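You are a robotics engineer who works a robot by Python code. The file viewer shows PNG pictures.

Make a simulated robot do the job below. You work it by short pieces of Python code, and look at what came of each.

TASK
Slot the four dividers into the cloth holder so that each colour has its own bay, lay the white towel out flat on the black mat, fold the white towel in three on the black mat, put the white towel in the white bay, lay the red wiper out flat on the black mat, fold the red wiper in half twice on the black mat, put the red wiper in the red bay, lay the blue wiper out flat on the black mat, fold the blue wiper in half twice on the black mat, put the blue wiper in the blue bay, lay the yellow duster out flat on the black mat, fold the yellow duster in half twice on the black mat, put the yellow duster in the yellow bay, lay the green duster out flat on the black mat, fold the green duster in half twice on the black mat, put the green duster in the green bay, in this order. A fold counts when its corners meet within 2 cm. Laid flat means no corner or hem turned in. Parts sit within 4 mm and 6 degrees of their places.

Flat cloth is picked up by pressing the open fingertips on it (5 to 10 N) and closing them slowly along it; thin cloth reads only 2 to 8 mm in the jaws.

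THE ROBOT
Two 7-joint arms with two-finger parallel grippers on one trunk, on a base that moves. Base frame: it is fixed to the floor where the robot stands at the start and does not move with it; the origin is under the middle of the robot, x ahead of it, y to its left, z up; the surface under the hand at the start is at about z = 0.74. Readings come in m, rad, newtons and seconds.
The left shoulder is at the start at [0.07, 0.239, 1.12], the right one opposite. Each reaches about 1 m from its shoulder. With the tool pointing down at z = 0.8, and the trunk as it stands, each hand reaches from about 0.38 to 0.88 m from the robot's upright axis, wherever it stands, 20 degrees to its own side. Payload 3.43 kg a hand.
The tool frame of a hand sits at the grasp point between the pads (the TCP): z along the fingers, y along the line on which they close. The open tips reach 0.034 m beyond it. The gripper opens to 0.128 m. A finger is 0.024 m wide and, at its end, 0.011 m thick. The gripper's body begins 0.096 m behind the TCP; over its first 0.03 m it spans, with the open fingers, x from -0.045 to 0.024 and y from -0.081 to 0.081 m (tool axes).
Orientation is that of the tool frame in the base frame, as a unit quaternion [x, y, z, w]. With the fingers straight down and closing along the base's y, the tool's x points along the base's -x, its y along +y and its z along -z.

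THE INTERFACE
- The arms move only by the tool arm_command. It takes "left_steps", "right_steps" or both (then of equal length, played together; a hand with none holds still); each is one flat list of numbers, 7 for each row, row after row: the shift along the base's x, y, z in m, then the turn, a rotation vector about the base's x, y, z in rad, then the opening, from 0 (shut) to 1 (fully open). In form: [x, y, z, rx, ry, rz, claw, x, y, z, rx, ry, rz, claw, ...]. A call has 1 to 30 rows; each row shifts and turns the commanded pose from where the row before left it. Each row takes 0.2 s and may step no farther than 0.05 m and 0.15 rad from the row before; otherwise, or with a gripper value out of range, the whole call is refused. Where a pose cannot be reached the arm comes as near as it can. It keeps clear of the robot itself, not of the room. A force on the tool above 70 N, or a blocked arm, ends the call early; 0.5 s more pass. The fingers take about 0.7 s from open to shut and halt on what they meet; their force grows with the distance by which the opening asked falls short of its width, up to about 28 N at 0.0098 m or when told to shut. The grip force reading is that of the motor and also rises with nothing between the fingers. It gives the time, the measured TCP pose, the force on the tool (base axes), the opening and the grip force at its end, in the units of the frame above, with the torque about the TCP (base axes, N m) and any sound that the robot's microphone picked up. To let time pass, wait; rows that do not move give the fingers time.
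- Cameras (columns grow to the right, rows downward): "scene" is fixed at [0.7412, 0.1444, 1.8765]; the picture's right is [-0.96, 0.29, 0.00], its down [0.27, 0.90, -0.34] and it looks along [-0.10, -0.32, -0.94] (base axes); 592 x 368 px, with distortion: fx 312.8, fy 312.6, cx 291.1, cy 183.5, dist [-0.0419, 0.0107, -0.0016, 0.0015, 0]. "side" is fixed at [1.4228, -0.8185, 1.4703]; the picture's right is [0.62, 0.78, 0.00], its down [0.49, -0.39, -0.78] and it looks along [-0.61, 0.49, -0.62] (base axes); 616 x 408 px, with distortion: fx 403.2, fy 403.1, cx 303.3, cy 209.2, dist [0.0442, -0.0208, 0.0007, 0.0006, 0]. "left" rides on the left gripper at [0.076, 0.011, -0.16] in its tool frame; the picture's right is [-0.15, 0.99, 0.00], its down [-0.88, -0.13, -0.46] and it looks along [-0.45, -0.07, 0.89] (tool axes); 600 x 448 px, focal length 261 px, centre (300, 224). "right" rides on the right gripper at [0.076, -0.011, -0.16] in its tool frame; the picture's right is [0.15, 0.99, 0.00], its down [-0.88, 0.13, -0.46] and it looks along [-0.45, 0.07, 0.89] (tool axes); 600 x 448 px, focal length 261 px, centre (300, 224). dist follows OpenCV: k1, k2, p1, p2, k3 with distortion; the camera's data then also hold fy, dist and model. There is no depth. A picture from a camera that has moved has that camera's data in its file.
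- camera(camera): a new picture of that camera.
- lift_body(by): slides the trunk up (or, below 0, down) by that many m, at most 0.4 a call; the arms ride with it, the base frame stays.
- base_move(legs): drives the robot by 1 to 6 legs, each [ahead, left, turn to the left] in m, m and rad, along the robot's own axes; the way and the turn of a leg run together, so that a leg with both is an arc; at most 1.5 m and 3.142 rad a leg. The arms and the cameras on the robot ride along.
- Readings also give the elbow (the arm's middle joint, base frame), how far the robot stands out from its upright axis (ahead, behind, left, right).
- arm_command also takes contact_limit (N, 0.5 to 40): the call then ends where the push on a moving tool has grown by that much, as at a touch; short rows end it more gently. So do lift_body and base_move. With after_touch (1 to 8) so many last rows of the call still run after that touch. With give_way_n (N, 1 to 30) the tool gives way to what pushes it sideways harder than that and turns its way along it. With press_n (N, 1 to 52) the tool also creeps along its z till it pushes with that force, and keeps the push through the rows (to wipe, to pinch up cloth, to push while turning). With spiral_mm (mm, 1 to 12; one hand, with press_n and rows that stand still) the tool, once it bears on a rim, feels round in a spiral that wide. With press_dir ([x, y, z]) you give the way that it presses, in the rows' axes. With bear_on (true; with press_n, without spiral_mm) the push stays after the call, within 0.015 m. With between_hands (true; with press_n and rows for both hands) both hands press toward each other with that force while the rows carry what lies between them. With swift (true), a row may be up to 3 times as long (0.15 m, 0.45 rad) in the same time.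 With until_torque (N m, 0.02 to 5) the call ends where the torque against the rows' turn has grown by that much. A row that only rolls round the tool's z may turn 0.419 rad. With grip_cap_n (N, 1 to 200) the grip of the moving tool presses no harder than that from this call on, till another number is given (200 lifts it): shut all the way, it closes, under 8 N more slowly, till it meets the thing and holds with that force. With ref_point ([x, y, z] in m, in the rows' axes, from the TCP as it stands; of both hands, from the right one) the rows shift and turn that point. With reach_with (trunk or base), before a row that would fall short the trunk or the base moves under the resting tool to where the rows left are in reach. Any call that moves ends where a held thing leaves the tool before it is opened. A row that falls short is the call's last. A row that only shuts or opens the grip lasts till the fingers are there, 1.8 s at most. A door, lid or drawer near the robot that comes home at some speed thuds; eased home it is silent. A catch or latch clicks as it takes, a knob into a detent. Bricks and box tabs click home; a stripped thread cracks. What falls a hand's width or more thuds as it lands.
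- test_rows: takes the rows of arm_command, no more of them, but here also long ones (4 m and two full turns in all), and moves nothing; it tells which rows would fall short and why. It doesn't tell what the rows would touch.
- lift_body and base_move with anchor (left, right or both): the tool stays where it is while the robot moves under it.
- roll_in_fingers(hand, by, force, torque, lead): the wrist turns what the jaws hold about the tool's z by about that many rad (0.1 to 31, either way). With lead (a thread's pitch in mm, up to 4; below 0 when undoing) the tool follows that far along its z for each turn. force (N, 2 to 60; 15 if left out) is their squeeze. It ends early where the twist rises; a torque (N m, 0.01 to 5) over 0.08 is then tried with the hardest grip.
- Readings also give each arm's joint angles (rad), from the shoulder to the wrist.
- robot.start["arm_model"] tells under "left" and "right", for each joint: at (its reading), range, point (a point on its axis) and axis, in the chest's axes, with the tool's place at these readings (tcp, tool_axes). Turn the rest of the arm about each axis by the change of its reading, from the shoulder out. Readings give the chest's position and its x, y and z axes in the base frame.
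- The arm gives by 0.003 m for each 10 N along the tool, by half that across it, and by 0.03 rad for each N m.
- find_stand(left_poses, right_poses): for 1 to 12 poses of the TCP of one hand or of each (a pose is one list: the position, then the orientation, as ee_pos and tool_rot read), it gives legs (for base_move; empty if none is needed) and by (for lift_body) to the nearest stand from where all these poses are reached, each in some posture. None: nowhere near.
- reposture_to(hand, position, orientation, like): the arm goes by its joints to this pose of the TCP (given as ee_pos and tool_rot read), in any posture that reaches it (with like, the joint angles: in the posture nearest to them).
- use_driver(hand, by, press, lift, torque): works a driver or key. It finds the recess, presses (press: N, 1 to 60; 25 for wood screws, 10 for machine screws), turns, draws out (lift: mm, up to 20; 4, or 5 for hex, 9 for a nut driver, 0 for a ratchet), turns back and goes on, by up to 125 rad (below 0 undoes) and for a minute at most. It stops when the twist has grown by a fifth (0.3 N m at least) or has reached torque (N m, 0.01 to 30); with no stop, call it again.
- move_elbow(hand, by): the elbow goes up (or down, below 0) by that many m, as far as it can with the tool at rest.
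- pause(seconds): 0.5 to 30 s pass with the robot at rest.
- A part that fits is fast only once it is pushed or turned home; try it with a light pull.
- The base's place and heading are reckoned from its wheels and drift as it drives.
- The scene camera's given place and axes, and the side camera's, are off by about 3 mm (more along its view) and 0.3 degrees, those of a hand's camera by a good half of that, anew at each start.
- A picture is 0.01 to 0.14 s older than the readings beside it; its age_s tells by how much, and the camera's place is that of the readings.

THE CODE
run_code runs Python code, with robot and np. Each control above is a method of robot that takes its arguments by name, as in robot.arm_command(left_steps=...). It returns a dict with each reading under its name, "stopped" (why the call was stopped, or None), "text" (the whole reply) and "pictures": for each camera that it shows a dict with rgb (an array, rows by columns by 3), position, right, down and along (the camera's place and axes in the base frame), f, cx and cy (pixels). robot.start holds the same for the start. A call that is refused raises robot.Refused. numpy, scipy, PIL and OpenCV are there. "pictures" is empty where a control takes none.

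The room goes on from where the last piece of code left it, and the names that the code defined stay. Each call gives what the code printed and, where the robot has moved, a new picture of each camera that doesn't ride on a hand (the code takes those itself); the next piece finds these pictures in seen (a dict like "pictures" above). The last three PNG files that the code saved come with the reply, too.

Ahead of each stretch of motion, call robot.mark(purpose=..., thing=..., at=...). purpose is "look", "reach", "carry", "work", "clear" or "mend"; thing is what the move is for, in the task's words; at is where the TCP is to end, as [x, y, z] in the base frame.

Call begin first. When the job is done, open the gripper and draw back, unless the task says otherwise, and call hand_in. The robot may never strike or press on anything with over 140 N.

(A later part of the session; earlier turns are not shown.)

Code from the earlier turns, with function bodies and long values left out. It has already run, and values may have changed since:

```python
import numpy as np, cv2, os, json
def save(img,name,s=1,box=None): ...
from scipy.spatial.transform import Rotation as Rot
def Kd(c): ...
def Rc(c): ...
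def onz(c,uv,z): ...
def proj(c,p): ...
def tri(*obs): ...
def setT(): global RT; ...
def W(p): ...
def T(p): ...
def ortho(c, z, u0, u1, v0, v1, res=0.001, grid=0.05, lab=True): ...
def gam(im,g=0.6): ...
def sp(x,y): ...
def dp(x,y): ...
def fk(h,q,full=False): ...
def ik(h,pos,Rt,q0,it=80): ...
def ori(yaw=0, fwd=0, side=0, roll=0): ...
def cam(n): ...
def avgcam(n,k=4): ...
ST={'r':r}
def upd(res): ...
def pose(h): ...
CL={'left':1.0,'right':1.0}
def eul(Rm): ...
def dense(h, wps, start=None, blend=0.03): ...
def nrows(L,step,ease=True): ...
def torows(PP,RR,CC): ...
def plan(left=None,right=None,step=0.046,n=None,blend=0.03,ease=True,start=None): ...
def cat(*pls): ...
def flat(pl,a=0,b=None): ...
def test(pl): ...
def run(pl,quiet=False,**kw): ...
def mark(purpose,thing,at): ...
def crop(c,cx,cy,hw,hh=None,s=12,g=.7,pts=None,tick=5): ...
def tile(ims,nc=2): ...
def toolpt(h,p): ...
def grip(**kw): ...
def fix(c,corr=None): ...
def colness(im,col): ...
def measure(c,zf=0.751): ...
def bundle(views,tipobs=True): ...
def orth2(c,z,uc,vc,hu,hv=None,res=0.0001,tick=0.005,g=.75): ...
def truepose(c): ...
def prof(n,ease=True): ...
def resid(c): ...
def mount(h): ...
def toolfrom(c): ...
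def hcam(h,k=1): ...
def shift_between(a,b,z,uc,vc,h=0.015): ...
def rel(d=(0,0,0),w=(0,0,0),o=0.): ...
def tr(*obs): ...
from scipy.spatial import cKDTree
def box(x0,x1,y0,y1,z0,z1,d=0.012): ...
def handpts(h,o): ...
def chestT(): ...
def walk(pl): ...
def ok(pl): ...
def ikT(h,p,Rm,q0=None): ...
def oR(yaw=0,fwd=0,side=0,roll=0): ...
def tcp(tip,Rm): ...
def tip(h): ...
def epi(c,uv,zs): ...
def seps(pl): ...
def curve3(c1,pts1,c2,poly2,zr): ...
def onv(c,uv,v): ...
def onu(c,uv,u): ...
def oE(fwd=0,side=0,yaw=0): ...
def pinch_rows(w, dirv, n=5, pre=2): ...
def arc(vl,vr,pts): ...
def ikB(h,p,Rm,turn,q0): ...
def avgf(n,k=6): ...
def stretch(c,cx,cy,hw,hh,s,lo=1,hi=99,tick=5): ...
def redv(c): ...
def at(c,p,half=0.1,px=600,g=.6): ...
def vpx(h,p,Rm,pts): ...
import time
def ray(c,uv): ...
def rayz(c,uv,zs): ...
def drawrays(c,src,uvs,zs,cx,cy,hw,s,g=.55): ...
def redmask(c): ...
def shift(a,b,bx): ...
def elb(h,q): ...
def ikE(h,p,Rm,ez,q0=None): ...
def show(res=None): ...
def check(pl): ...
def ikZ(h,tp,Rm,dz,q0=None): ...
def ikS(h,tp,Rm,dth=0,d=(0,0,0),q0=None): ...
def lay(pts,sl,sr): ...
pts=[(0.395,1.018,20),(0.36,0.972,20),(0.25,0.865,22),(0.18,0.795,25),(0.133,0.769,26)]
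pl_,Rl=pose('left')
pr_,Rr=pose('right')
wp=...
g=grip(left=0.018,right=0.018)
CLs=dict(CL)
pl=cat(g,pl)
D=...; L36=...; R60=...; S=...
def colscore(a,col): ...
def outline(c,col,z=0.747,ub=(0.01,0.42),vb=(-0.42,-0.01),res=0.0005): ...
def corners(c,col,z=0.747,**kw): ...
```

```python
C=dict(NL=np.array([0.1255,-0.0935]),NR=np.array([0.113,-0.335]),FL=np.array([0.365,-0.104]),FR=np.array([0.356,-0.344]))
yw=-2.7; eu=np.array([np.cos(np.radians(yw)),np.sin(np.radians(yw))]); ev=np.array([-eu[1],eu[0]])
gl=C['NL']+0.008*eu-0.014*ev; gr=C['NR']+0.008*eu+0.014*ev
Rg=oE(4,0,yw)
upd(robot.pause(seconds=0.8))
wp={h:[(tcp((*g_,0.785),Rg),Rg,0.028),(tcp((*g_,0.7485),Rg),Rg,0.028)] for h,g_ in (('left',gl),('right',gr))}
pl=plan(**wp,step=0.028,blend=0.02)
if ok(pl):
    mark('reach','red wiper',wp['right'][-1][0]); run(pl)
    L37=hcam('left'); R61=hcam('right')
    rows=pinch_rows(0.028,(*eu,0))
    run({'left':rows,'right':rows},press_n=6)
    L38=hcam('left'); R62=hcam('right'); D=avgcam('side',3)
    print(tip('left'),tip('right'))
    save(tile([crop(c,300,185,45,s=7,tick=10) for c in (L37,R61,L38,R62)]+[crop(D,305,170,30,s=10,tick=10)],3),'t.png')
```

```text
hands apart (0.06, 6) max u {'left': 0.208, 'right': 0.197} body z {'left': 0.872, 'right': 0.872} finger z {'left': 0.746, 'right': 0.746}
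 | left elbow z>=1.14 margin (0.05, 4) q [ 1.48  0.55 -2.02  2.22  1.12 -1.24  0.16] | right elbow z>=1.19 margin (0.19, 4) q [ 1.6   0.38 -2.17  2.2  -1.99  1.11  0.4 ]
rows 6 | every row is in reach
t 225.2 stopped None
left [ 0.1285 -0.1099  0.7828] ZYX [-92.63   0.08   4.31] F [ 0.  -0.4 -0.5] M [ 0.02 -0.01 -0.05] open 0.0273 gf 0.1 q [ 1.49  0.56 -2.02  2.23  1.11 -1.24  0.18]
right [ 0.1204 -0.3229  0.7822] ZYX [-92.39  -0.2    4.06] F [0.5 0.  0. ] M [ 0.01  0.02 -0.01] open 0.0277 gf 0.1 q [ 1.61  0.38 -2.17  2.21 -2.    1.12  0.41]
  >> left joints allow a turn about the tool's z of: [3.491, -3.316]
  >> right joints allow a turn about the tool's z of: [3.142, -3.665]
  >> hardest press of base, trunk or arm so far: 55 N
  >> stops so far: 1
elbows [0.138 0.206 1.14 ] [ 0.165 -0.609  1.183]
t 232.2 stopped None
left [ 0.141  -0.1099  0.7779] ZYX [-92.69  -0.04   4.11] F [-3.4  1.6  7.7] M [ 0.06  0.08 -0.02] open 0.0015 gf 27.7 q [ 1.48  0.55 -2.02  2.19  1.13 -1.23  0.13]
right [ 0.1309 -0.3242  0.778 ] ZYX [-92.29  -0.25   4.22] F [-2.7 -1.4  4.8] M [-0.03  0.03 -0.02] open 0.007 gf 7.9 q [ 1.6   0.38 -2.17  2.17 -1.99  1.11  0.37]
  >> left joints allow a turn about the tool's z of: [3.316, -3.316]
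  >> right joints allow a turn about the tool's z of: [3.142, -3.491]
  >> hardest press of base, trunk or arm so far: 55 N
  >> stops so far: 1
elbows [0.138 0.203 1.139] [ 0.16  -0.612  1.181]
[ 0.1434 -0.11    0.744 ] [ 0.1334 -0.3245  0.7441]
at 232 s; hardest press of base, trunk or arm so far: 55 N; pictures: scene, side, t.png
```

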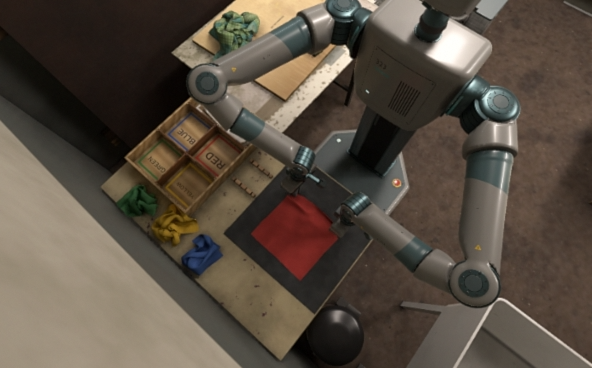

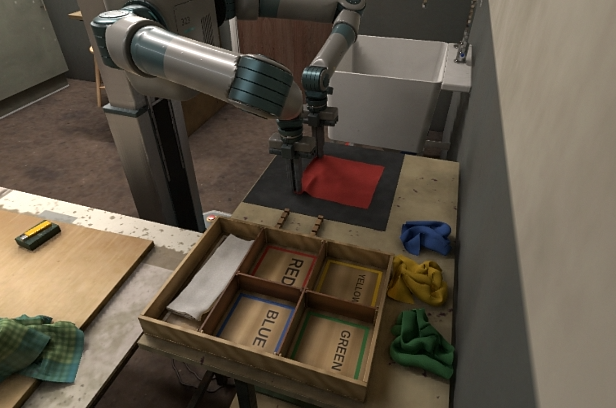

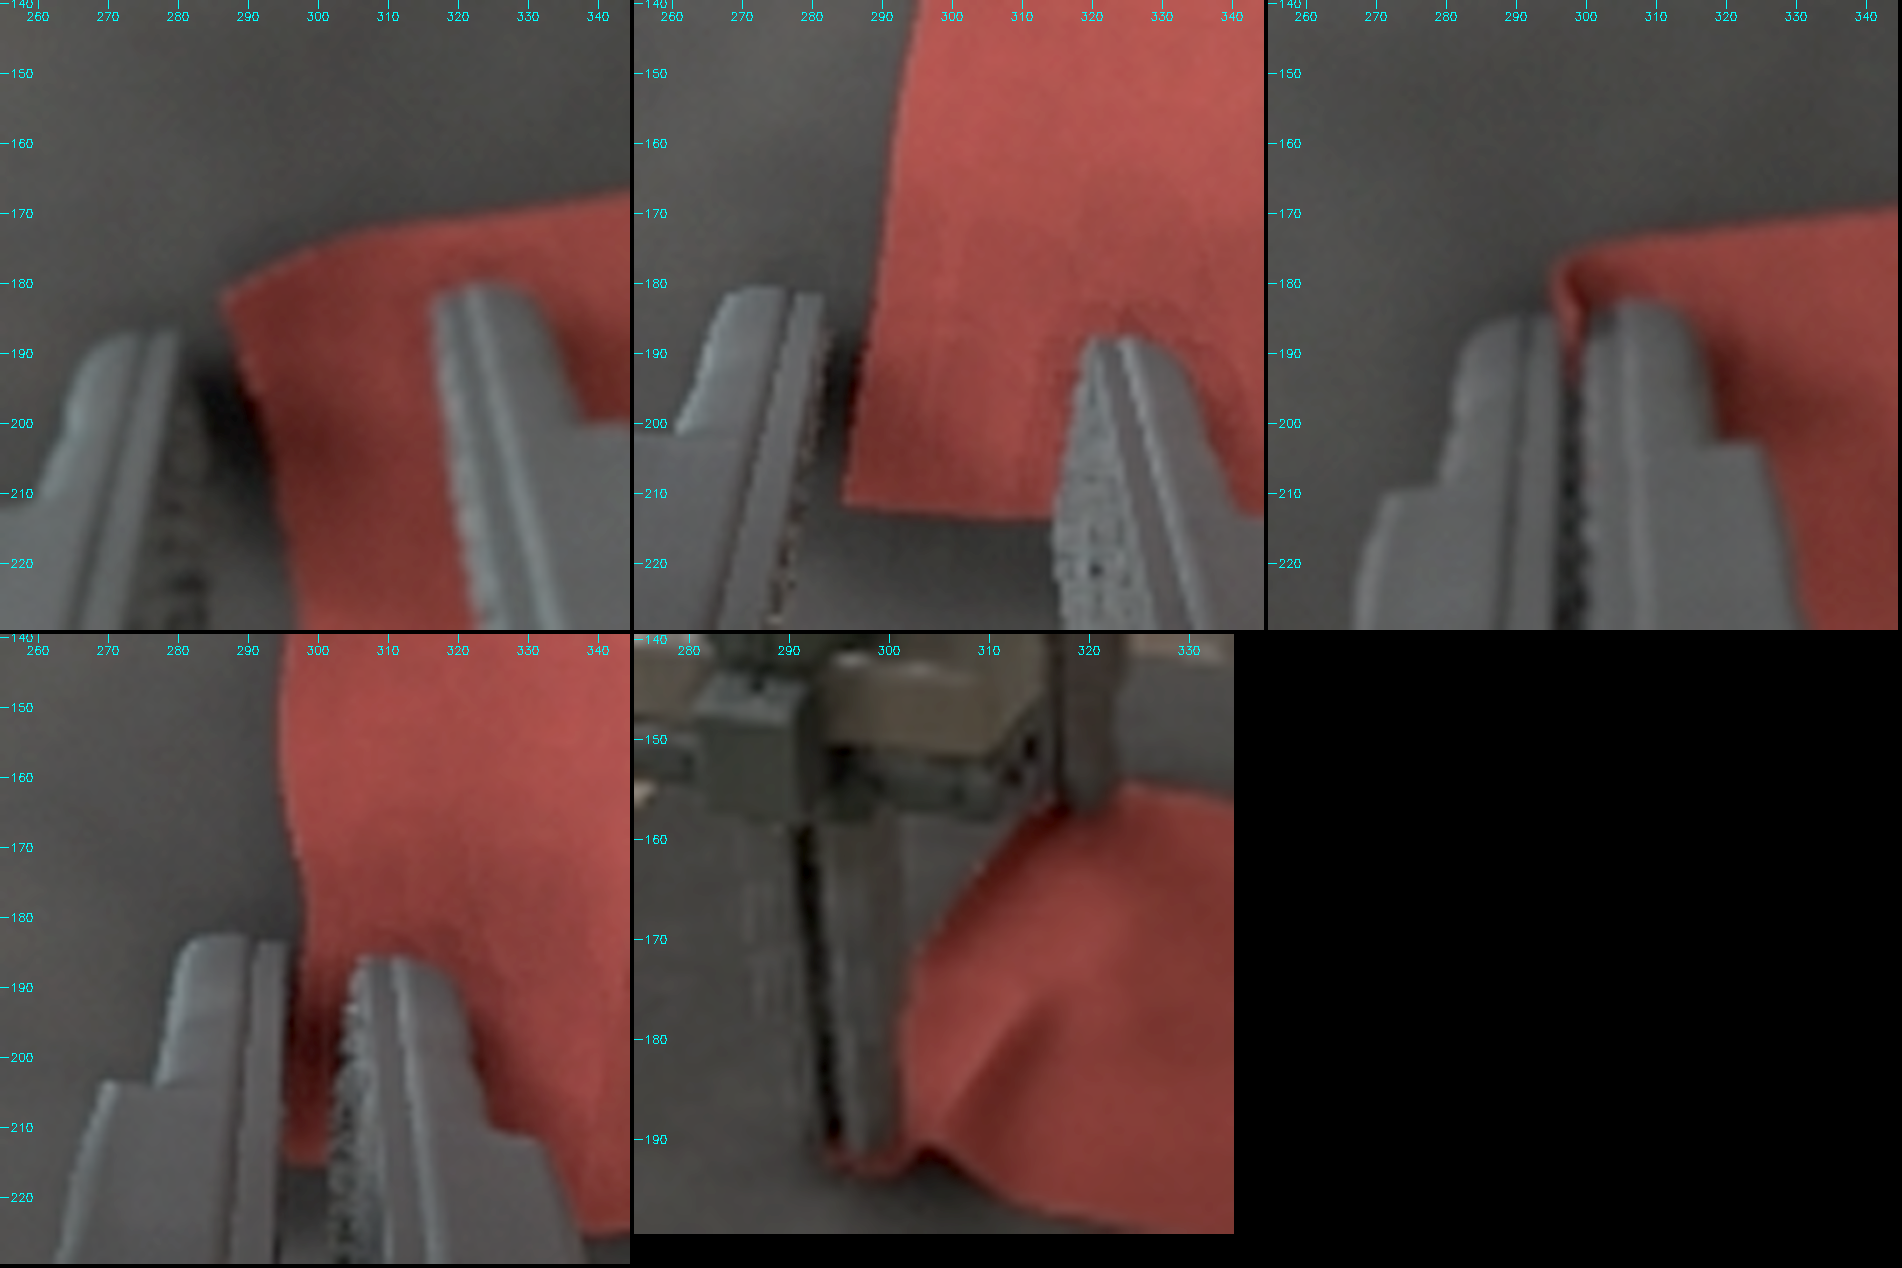

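```python
upd(robot.pause(seconds=0.5)); show()
R63=hcam('right',3); D=avgcam('side',4); S=avgcam('scene',4)
save(tile([crop(R63,305,195,35,s=12,tick=5),crop(D,302,183,17,s=24,tick=5)],2),'t.png')
```

```text
t 232.7 stopped None
left [ 0.141  -0.1099  0.7779] ZYX [-92.69   0.12   4.15] F [-2.7  2.5  7.6] M [ 0.04  0.07 -0.03] open 0.0015 gf 27.9 q [ 1.48  0.55 -2.02  2.19  1.13 -1.23  0.13]
right [ 0.131  -0.3243  0.7778] ZYX [-92.29  -0.25   4.22] F [-2.5  0.6  6.1] M [-0.01  0.06  0.01] open 0.007 gf 9.1 q [ 1.6   0.38 -2.17  2.17 -1.99  1.11  0.37]
  >> hardest press of base, trunk or arm so far: 55 N
  >> stops so far: 1
elbows [0.139 0.205 1.143] [ 0.166 -0.613  1.182]
at 233 s; hardest press of base, trunk or arm so far: 55 N; pictures: scene, side, t.png
```

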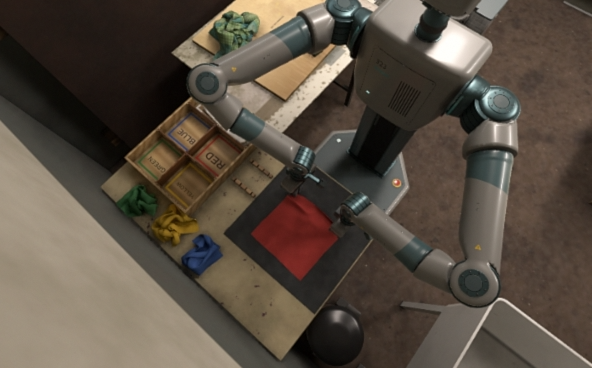

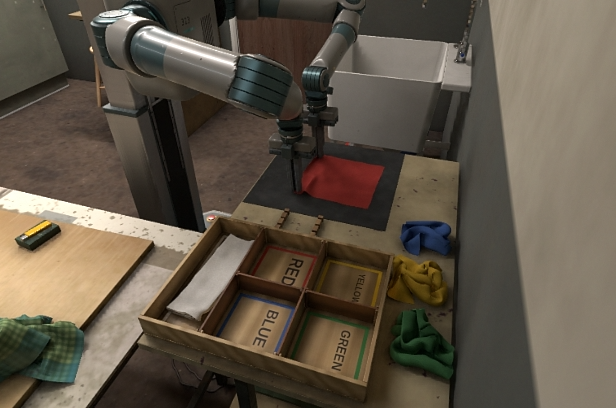

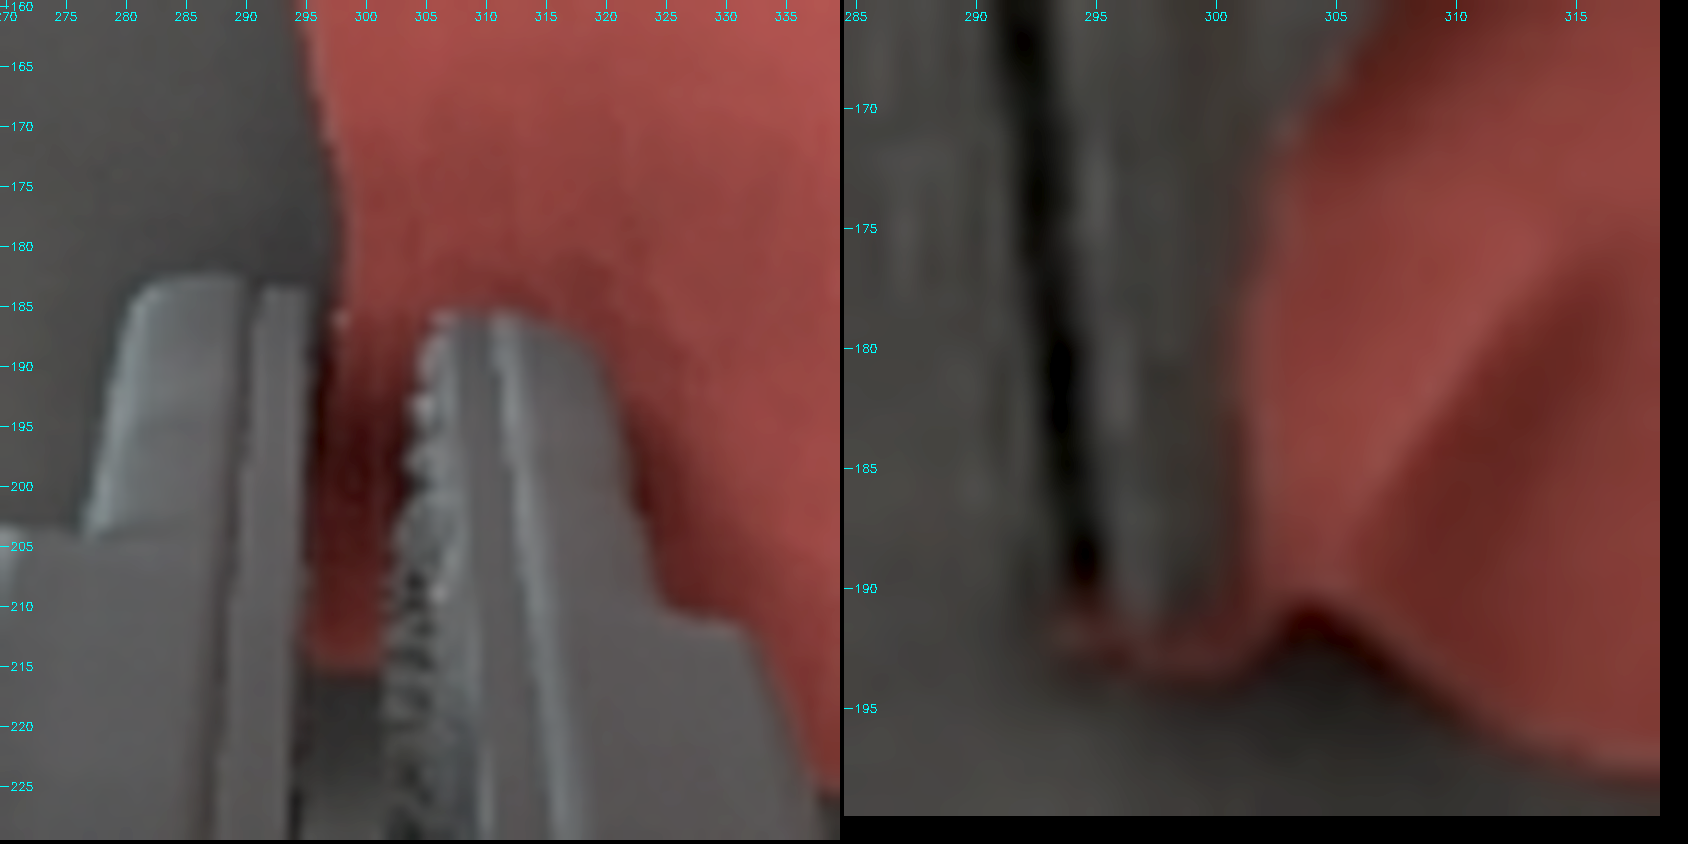

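```python
p,Rm=pose('right'); tp=tip('right'); Rn=oE(0,0,yw)
d_=tcp(tp,Rn)-p; w_=np.degrees(Rot.from_matrix(Rn@Rm.T).as_rotvec())
rows=[rel(d_,w_,o=0.005),rel((*(0.001*eu),0),o=0.0),rel(o=0),rel(o=0),rel(o=0)]
mark('reach','red wiper',p); run({'right':rows},press_n=6)
R63=hcam('right',3); D=avgcam('side',4)
save(tile([crop(R63,305,195,35,s=12,tick=5),crop(D,302,183,17,s=24,tick=5)],2),'t.png')
```

```text
t 233.9 stopped None
left [ 0.141  -0.1099  0.7779] ZYX [-92.69   0.06   4.05] F [-2.4  2.5  7.9] M [ 0.05  0.03 -0.02] open 0.0015 gf 27.8 q [ 1.48  0.55 -2.02  2.19  1.13 -1.23  0.13]
right [ 0.1339 -0.323   0.7803] ZYX [-92.99  -0.17  -0.3 ] F [-4.  -0.3  7.4] M [-0.02  0.13 -0.03] open 0.0048 gf 18.4 q [ 1.61  0.39 -2.15  2.12 -1.86  1.08  0.26]
  >> right joints allow a turn about the tool's z of: [2.967, -3.316]
  >> hardest press of base, trunk or arm so far: 55 N
  >> stops so far: 1
elbows [0.139 0.205 1.143] [ 0.164 -0.615  1.185]
at 234 s; hardest press of base, trunk or arm so far: 55 N; pictures: scene, side, t.png
```

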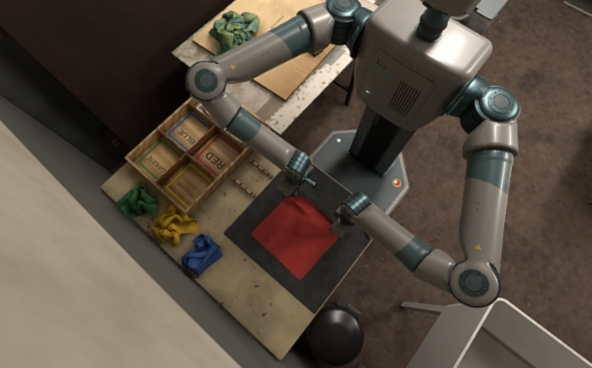

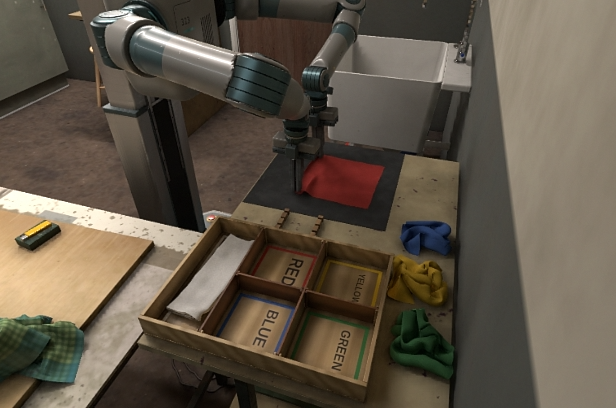

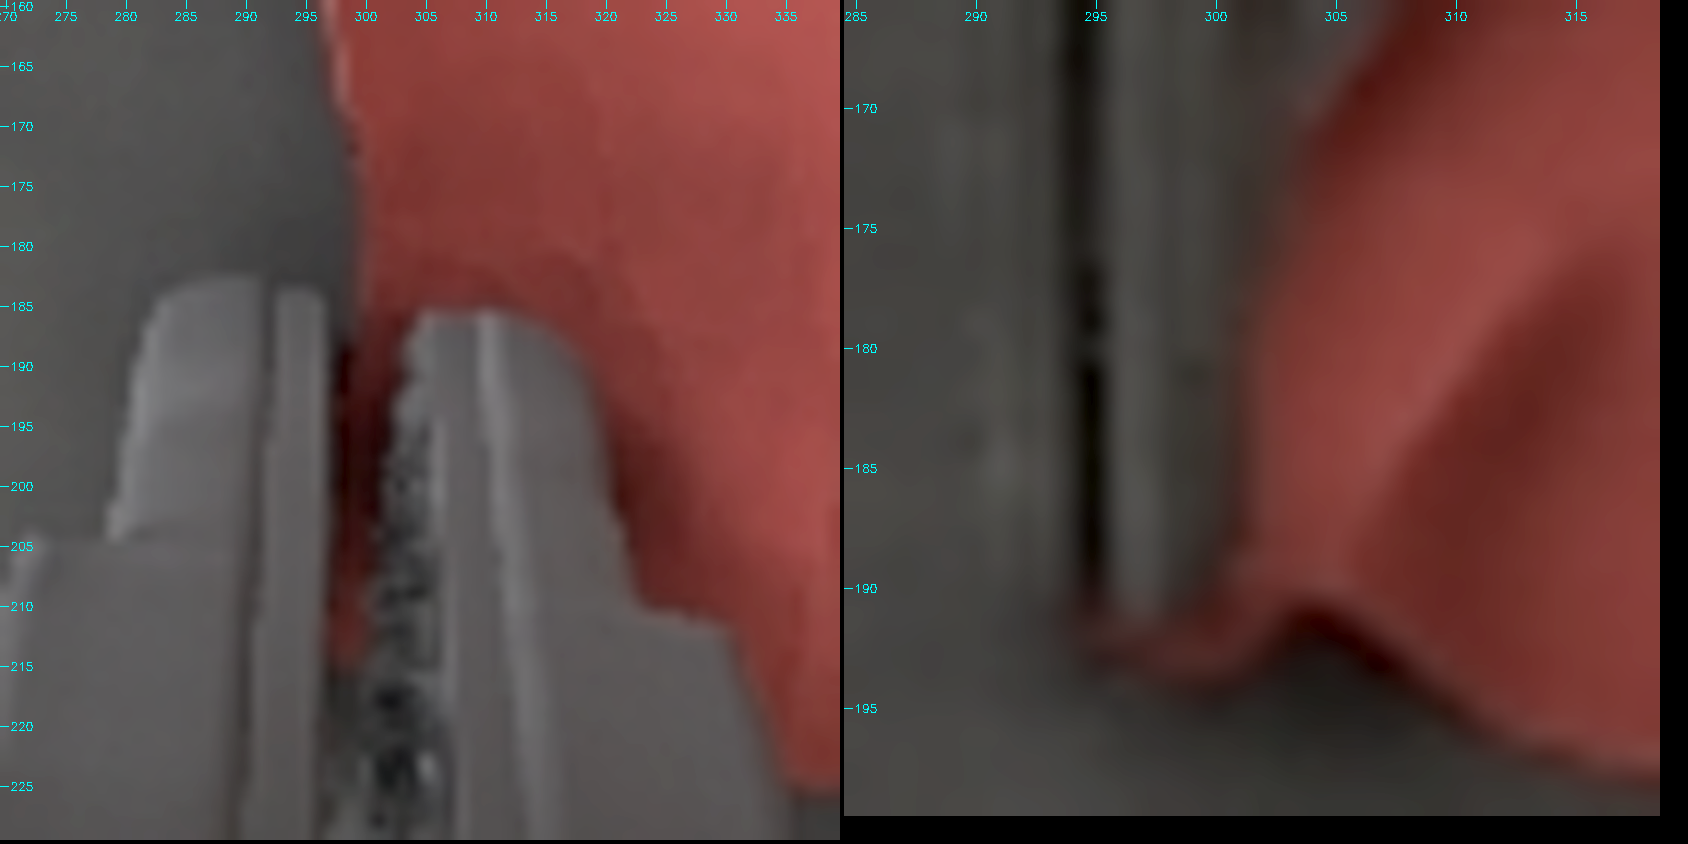

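```python
tl,tr_=tip('left'),tip('right'); Rn=oE(0,0,yw)
wp=dict(left=[(tcp((tl[0]+0.002,tl[1],0.77),Rn),Rn,0)],right=[(tcp((tr_[0]+0.002,tr_[1],0.77),Rn),Rn,0)])
pl=plan(**wp,n=4)
mark('work','red wiper',wp['right'][0][0]); run(pl)
R63=hcam('right',3); L39=hcam('left',2); D=avgcam('side',4)
save(tile([crop(L39,305,190,35,s=9,tick=5),crop(R63,305,190,35,s=9,tick=5),crop(D,305,170,30,s=10,tick=5)],3),'t.png')
```

```text
t 235.4 stopped None
left [ 0.1465 -0.1105  0.8012] ZYX [-92.73  -0.2    0.11] F [ 0.1  0.4 -0.5] M [ 0.03 -0.03  0.01] open 0.0015 gf 28.0 q [ 1.53  0.56 -1.99  2.16  1.28 -1.23  0.05]
right [ 0.1383 -0.3236  0.801 ] ZYX [-92.58   0.1   -0.06] F [ 0.2  1.1 -0.5] M [ 0.   -0.04  0.  ] open 0.0016 gf 28.1 q [ 1.64  0.41 -2.13  2.15 -1.82  1.09  0.25]
  >> left joints allow a turn about the tool's z of: [3.142, -3.142]
  >> right joints allow a turn about the tool's z of: [2.967, -3.316]
  >> hardest press of base, trunk or arm so far: 55 N
  >> stops so far: 1
elbows [0.137 0.209 1.16 ] [ 0.16  -0.618  1.202]
at 235 s; hardest press of base, trunk or arm so far: 55 N; pictures: scene, side, t.png
```

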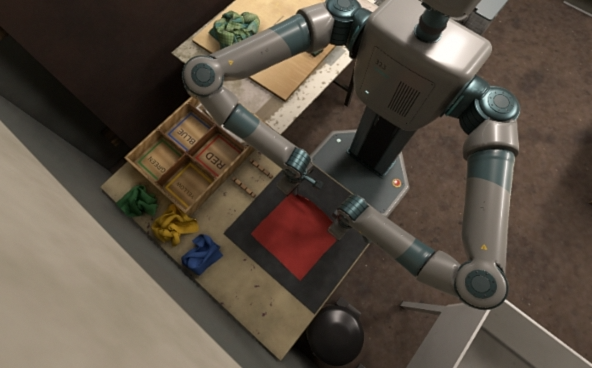

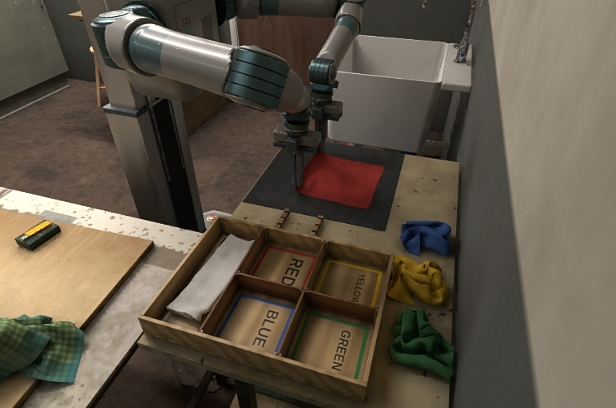

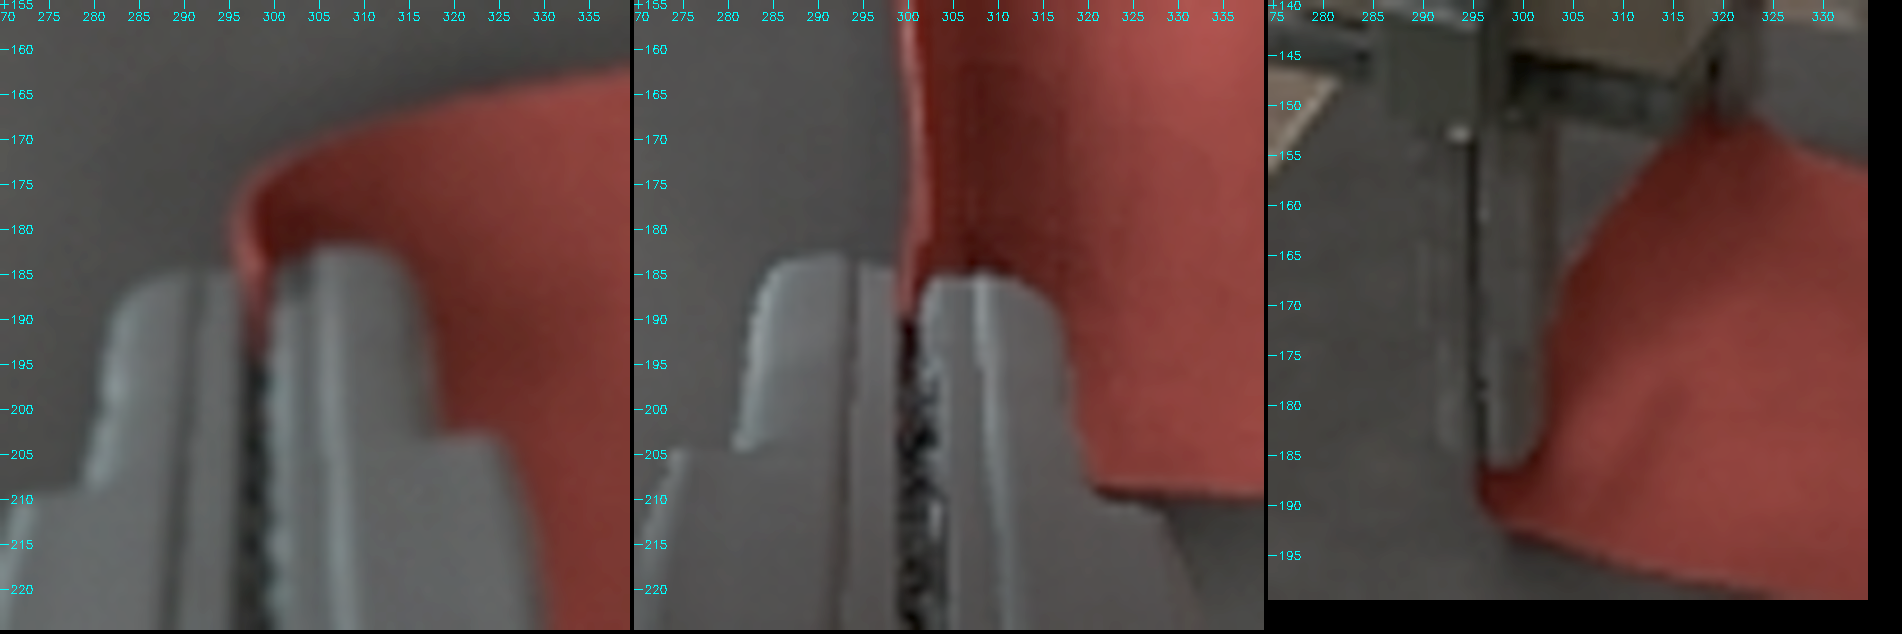

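```python
def foldwp(h,start,end,prof_,f0,f1,yaw):
    w=[]
    for t,z in prof_:
        Rm=oE(f0+(f1-f0)*t,0,yaw); p=np.array(start[:2])*(1-t)+np.array(end[:2])*t
        w.append((tcp((*p,z),Rm),Rm,0))
    return w
el=C['FL']-0.010*eu-0.0155*ev; er_=C['FR']-0.008*eu+0.012*ev
pf=[(0.14,0.80),(0.38,0.826),(0.62,0.826),(0.85,0.797),(1,0.761)]
wp=dict(left=foldwp('left',tip('left'),el,pf,0,-22,yw),right=foldwp('right',tip('right'),er_,pf,0,-22,yw))
pl=plan(**wp,step=0.026,blend=0.03); print(seps(pl))
if ok(pl):
    mark('work','red wiper',wp['right'][-1][0]); run(pl)
    L40=hcam('left',2); R64=hcam('right',2); D=avgcam('side',4); S=avgcam('scene',4)
    save(tile([crop(L40,300,190,60,s=6,tick=10),crop(R64,300,190,60,s=6,tick=10),at(D,(0.3,-0.22,0.75),0.13,720),at(S,(0.3,-0.22,0.75),0.15,720)],2),'t.png')
```

```text
[0.213 0.213 0.213 0.213 0.213 0.213 0.213 0.213 0.213 0.213 0.213 0.213 0.213]
hands apart (0.058, 8) max u {'left': 0.515, 'right': 0.509} body z {'left': 0.85, 'right': 0.85} finger z {'left': 0.755, 'right': 0.755}
 | left elbow z>=1.12 margin (0.36, 4) q [ 1.43  0.17 -1.87  0.83  1.91 -1.56 -0.99] | right elbow z>=1.13 margin (0.38, 4) q [ 1.46  0.14 -1.98  0.84 -1.11  1.49 -0.91]
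rows 12 | every row is in reach
t 238.7 stopped None
left [ 0.3665 -0.1183  0.7909] ZYX [-92.55  -0.17 -21.78] F [-0.1 -0.1 -0.3] M [-0.05 -0.02  0.01] open 0.0015 gf 27.7 q [ 1.44  0.19 -1.86  0.88  1.9  -1.55 -0.96]
right [ 0.3616 -0.3329  0.791 ] ZYX [-93.    -0.04 -21.64] F [-0.1  0.1  0.3] M [-0.04  0.01 -0.01] open 0.0016 gf 27.9 q [ 1.47  0.17 -1.95  0.9  -1.14  1.48 -0.87]
  >> left joints allow a turn about the tool's z of: [1.92, -4.189]
  >> right joints allow a turn about the tool's z of: [4.014, -2.094]
  >> hardest press of base, trunk or arm so far: 55 N
  >> stops so far: 1
elbows [0.181 0.054 1.117] [ 0.181 -0.517  1.132]
at 239 s; hardest press of base, trunk or arm so far: 55 N; pictures: scene, side, t.png
```

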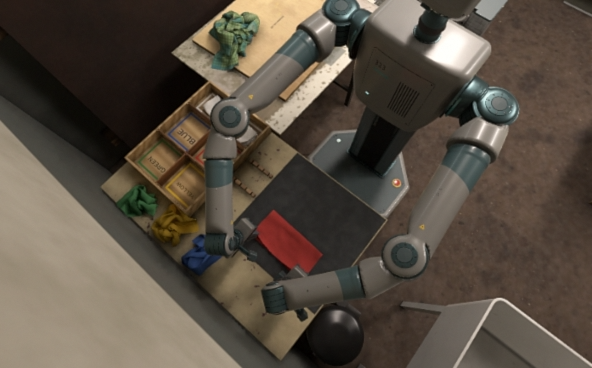

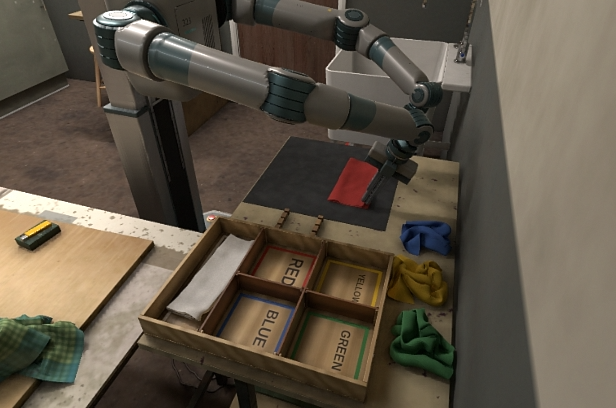

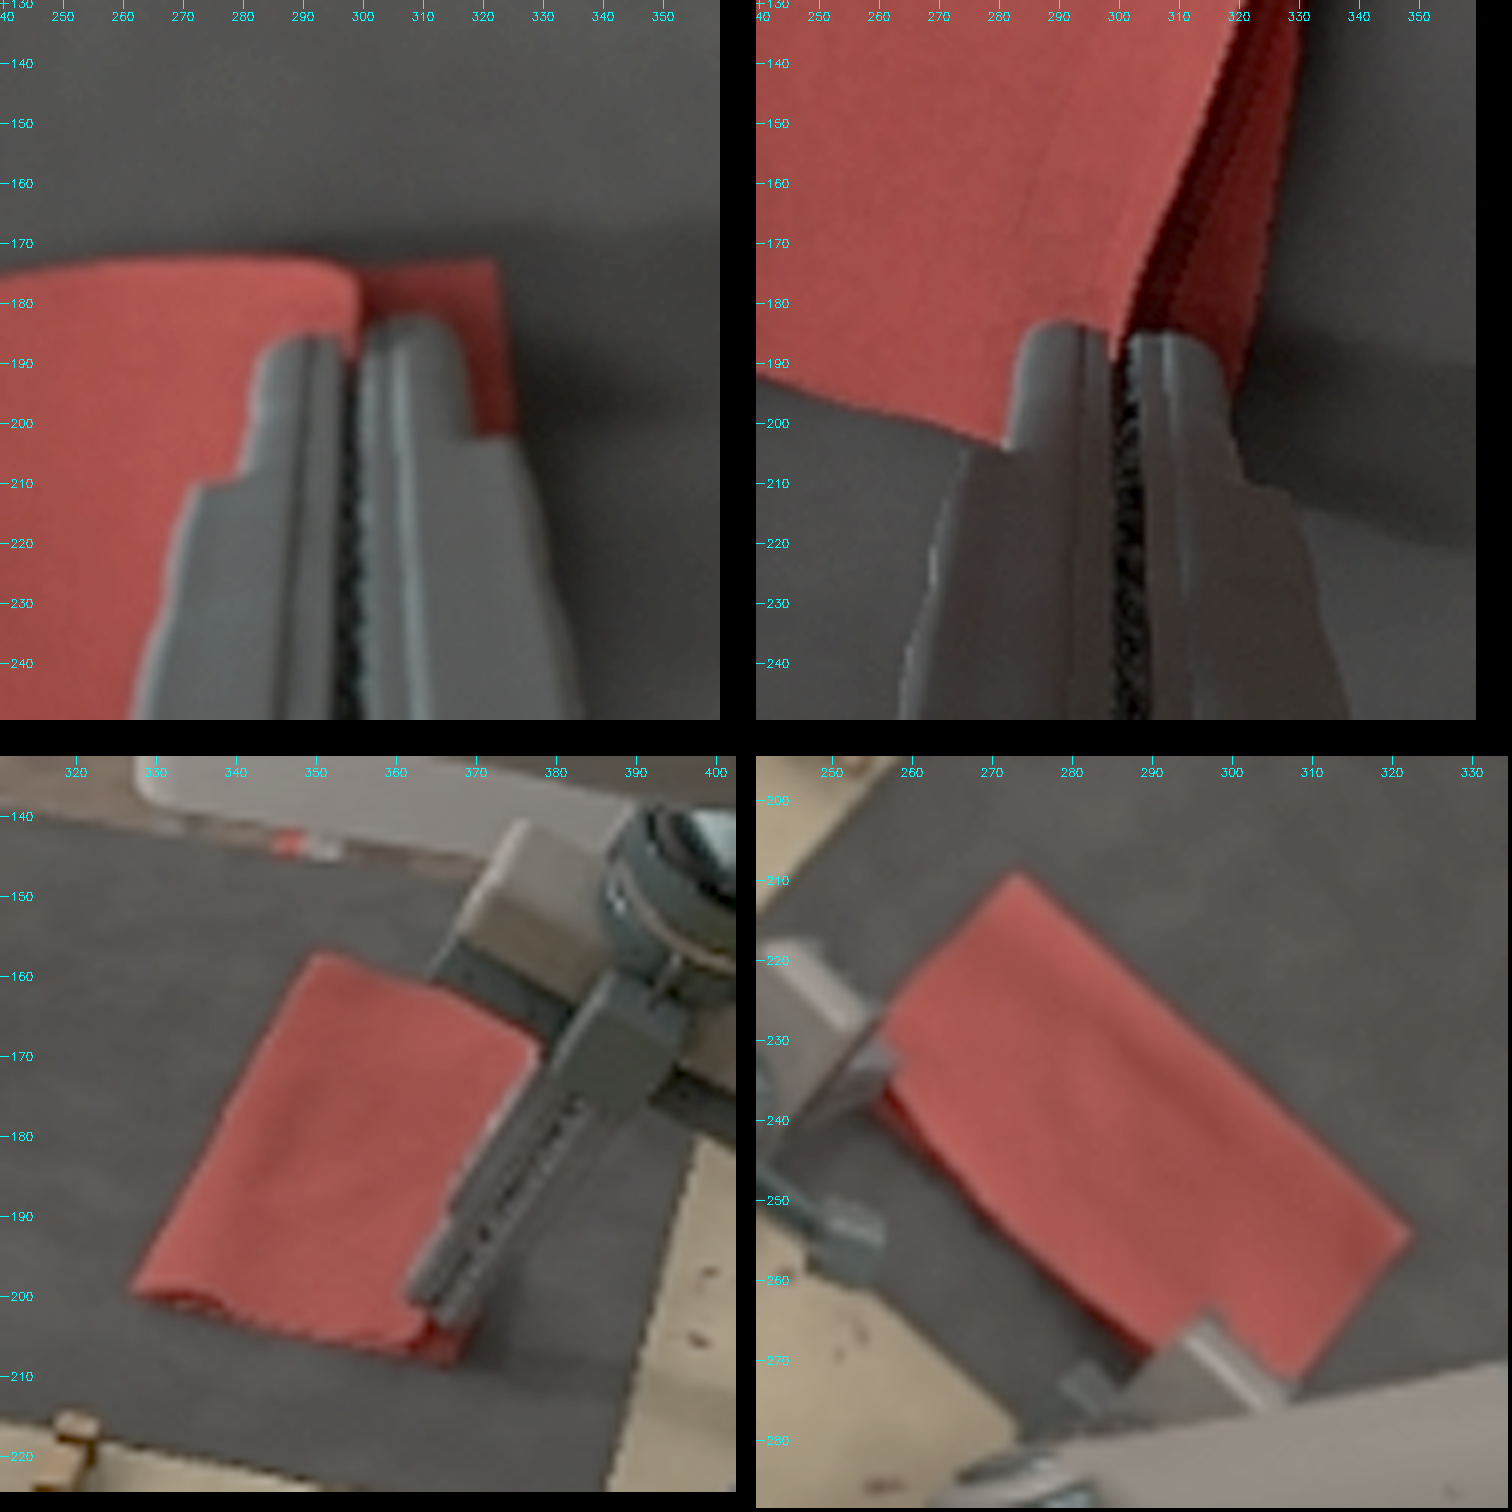

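```python
pl_,Rl=pose('left'); pr_,Rr=pose('right')
wp=dict(left=[(pl_-0.018*Rl[:,2]+[0.003,0,0],Rl,0.018),(pl_+[-0.015,0.012,0.07],ori(0,-8,0,-72),0.026)],
        right=[(pr_-0.018*Rr[:,2]+[0.003,0,0],Rr,0.018),(pr_+[0.005,0.0,0.07],ori(0,-16,0,-108),0.026)])
def after_open(wp,o,**kw):
    CLs=dict(CL)
    for h in wp: CL[h]=o/0.128
    pl=plan(**wp,**kw); CL.update(CLs); return cat(grip(**{h:o for h in wp}),pl)
pl=after_open(wp,0.015,step=0.03,blend=0.015)
if ok(pl):
    mark('clear','red wiper',wp['right'][-1][0]); run(pl); time.sleep(0.4)
    L41=hcam('left',2); R65=hcam('right',2); D=avgcam('side',4); S=avgcam('scene',4)
    save(tile([crop(L41,280,190,120,s=3,tick=20),crop(R65,300,130,120,s=3,tick=20),at(D,(0.3,-0.22,0.75),0.13,720),at(S,(0.3,-0.22,0.75),0.15,720)],2),'t.png')
    for n,c in (('S',S),('D',D),('L',L41),('R',R65)): print(n,corners(c,'red',0.749))
```

```text
hands apart (0.061, 1) max u {'left': 0.519, 'right': 0.516} body z {'left': 0.849, 'right': 0.85} finger z {'left': 0.751, 'right': 0.751}
 | right elbow z>=1.13 margin (0.49, 6) q [ 1.61  0.22 -1.97  1.07 -1.14  1.44 -0.51] | left elbow z>=1.12 margin (0.44, 6) q [ 1.61  0.39 -1.9   1.36  1.79 -1.35 -0.33]
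rows 9 | every row is in reach
t 241.3 stopped None
left [ 0.3536 -0.1067  0.8614] ZYX [-72.34   2.65  -7.99] F [ 0.2 -0.6  0.5] M [-0.01 -0.01  0.  ] open 0.0247 gf 0.1 q [ 1.62  0.39 -1.89  1.37  1.79 -1.37 -0.33]
right [ 0.3663 -0.3327  0.8604] ZYX [-107.21   -4.98  -15.42] F [ 0.2 -0.4  0.1] M [ 0.04  0.01 -0.02] open 0.0246 gf 0.1 q [ 1.63  0.22 -2.    1.09 -1.12  1.44 -0.5 ]
  >> left joints allow a turn about the tool's z of: [2.618, -3.491]
  >> right joints allow a turn about the tool's z of: [3.665, -2.443]
  >> hardest press of base, trunk or arm so far: 55 N
  >> stops so far: 1
elbows [0.167 0.139 1.193] [ 0.182 -0.539  1.194]
S {'NL': array([ 0.2545, -0.1025]), 'NR': array([ 0.242 , -0.3435]), 'FL': array([ 0.3685, -0.1775]), 'FR': array([ 0.361, -0.346])}
D {'NL': array([ 0.2485, -0.092 ]), 'NR': array([ 0.2385, -0.3465]), 'FL': array([ 0.357, -0.109]), 'FR': array([ 0.3555, -0.3515])}
L {'NL': array([ 0.2495, -0.1   ]), 'NR': array([ 0.2425, -0.3035]), 'FL': array([ 0.3685, -0.1025]), 'FR': array([ 0.36 , -0.253])}
R {'NL': array([ 0.245, -0.167]), 'NR': array([ 0.2405, -0.341 ]), 'FL': array([ 0.366, -0.194]), 'FR': array([ 0.3605, -0.343 ])}
at 241 s; hardest press of base, trunk or arm so far: 55 N; pictures: scene, side, t.png
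```

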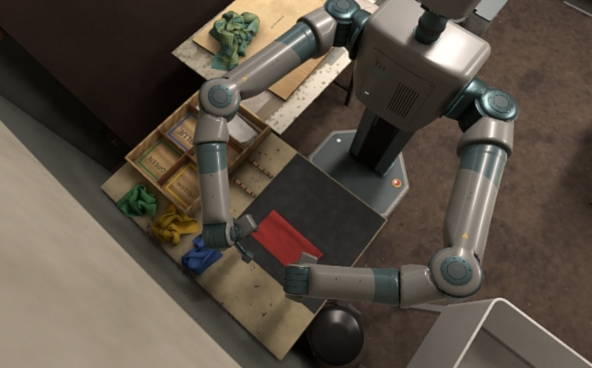

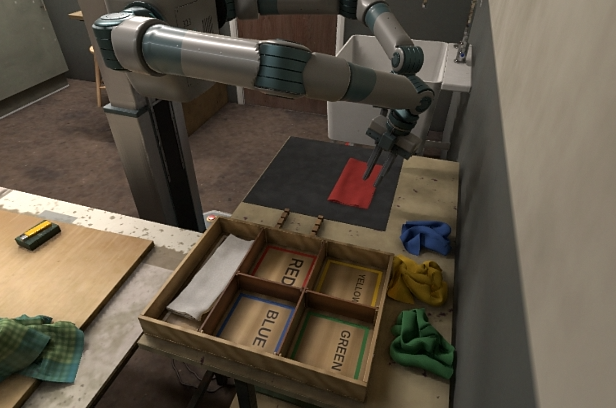

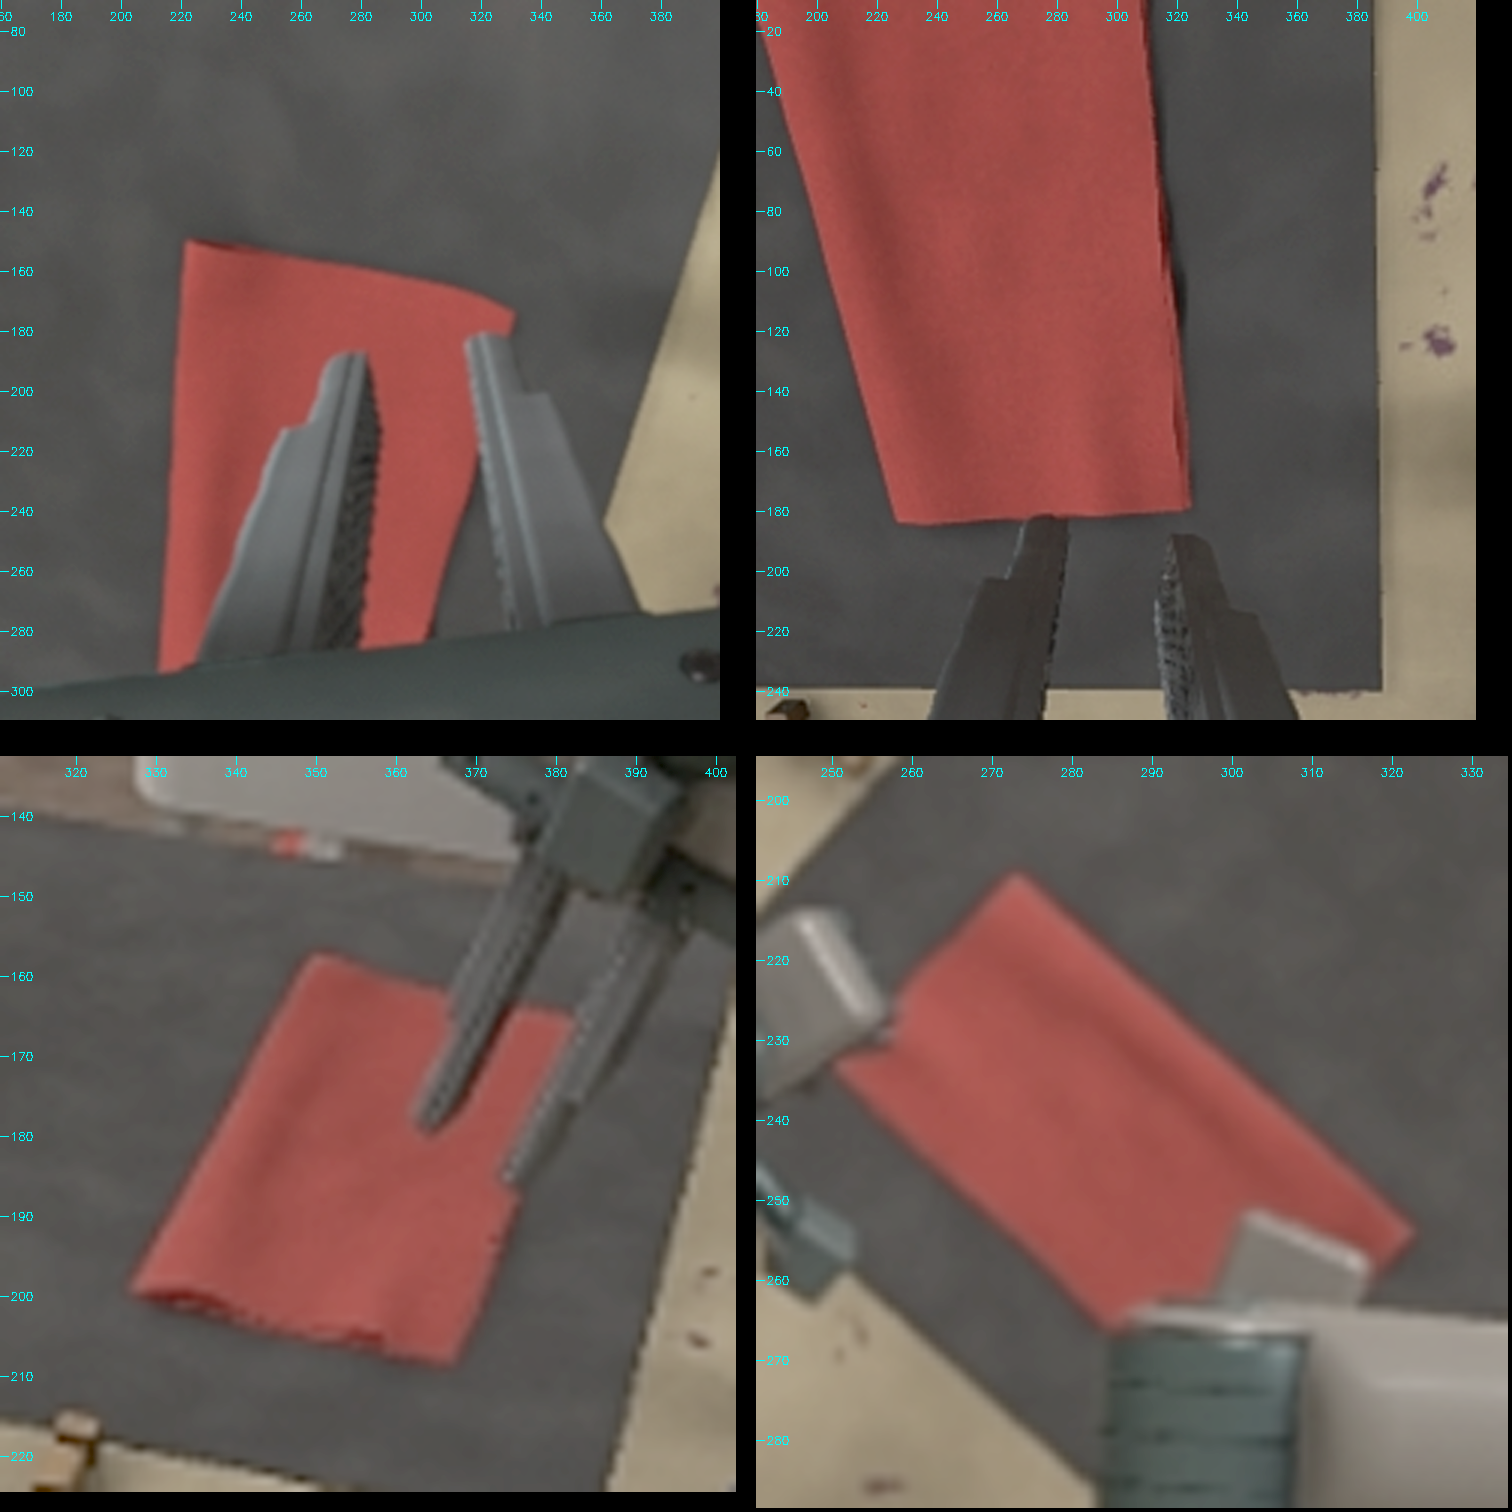

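```python
def armpts(h,q):
    c,Rc_=chestT(); p,Rr,pts,axs=fk(h,q,True); P=c+pts@Rc_.T; return P,c+Rc_@p
def seg(a,b,n=14): return np.linspace(a,b,n)
def armgap(pl):
    w=walk(pl); q={h:np.array(ST['r'][h+'_joint angles']) for h in w}; c,Rc_=chestT(); out=[]
    for i in range(len(w['left'])):
        A={}
        for h in w:
            p,Rm,o=w[h][i]; q[h],e_=ik(h,(p-c)@Rc_,Rc_.T@Rm,q[h]); P,t=armpts(h,q[h]); A[h]=np.r_[seg(P[3],P[5]),seg(P[5],t-0.13*Rm[:,2],5)]
        out.append(cKDTree(A['left']).query(A['right'])[0].min())
    return np.round(out,3)
C2=dict(NL=np.array([0.249,-0.0995]),FL=np.array([0.368,-0.103]),NR=np.array([0.240,-0.342]),FR=np.array([0.360,-0.343]))
yw=-1.8; eu=np.array([np.cos(np.radians(yw)),np.sin(np.radians(yw))]); ev=np.array([-eu[1],eu[0]])
def oN(side,f=11): return ori(yw,f,side)
def oF(side,f=-11): return oR(yw,f,side)
gl=C2['NL']+0.015*eu-0.0095*ev; gr=C2['FL']-0.015*eu-0.0095*ev
wp=dict(left=[(tcp((0.275,-0.10,0.825),oN(0)),ori(yw,9,-1,-15),0.029),(tcp((*gl,0.79),oN(-2)),oN(-2),0.029),(tcp((*gl,0.765),oN(-2)),oN(-2),0.029)],
        right=[(tcp((0.365,-0.22,0.825),oF(0)),ori(yw,-13,-1,-165),0.029),(tcp((gr[0]+0.004,gr[1]-0.01,0.795),oF(-2)),oF(-2),0.029),(tcp((*gr,0.765),oF(-2)),oF(-2),0.029)])
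pl=plan(**wp,step=0.04,blend=0.04); ok(pl); print(armgap(pl))
```

```text
hands apart (0.035, 8) max u {'left': 0.47, 'right': 0.514} body z {'left': 0.884, 'right': 0.884} finger z {'left': 0.762, 'right': 0.762}
 | left elbow z>=1.17 margin (0.54, 3) q [ 1.58  0.55 -2.02  1.96  1.19 -1.1   1.51] | right elbow z>=1.13 margin (0.07, 2) q [ 1.48 -0.33 -2.15  0.5  -1.01  1.39  0.78]
rows 14 | every row is in reach
[0.228 0.224 0.218 0.212 0.206 0.201 0.196 0.193 0.191 0.19  0.182 0.166 0.156 0.14  0.133]
at 241 s; hardest press of base, trunk or arm so far: 55 N; pictures: scene, side
```

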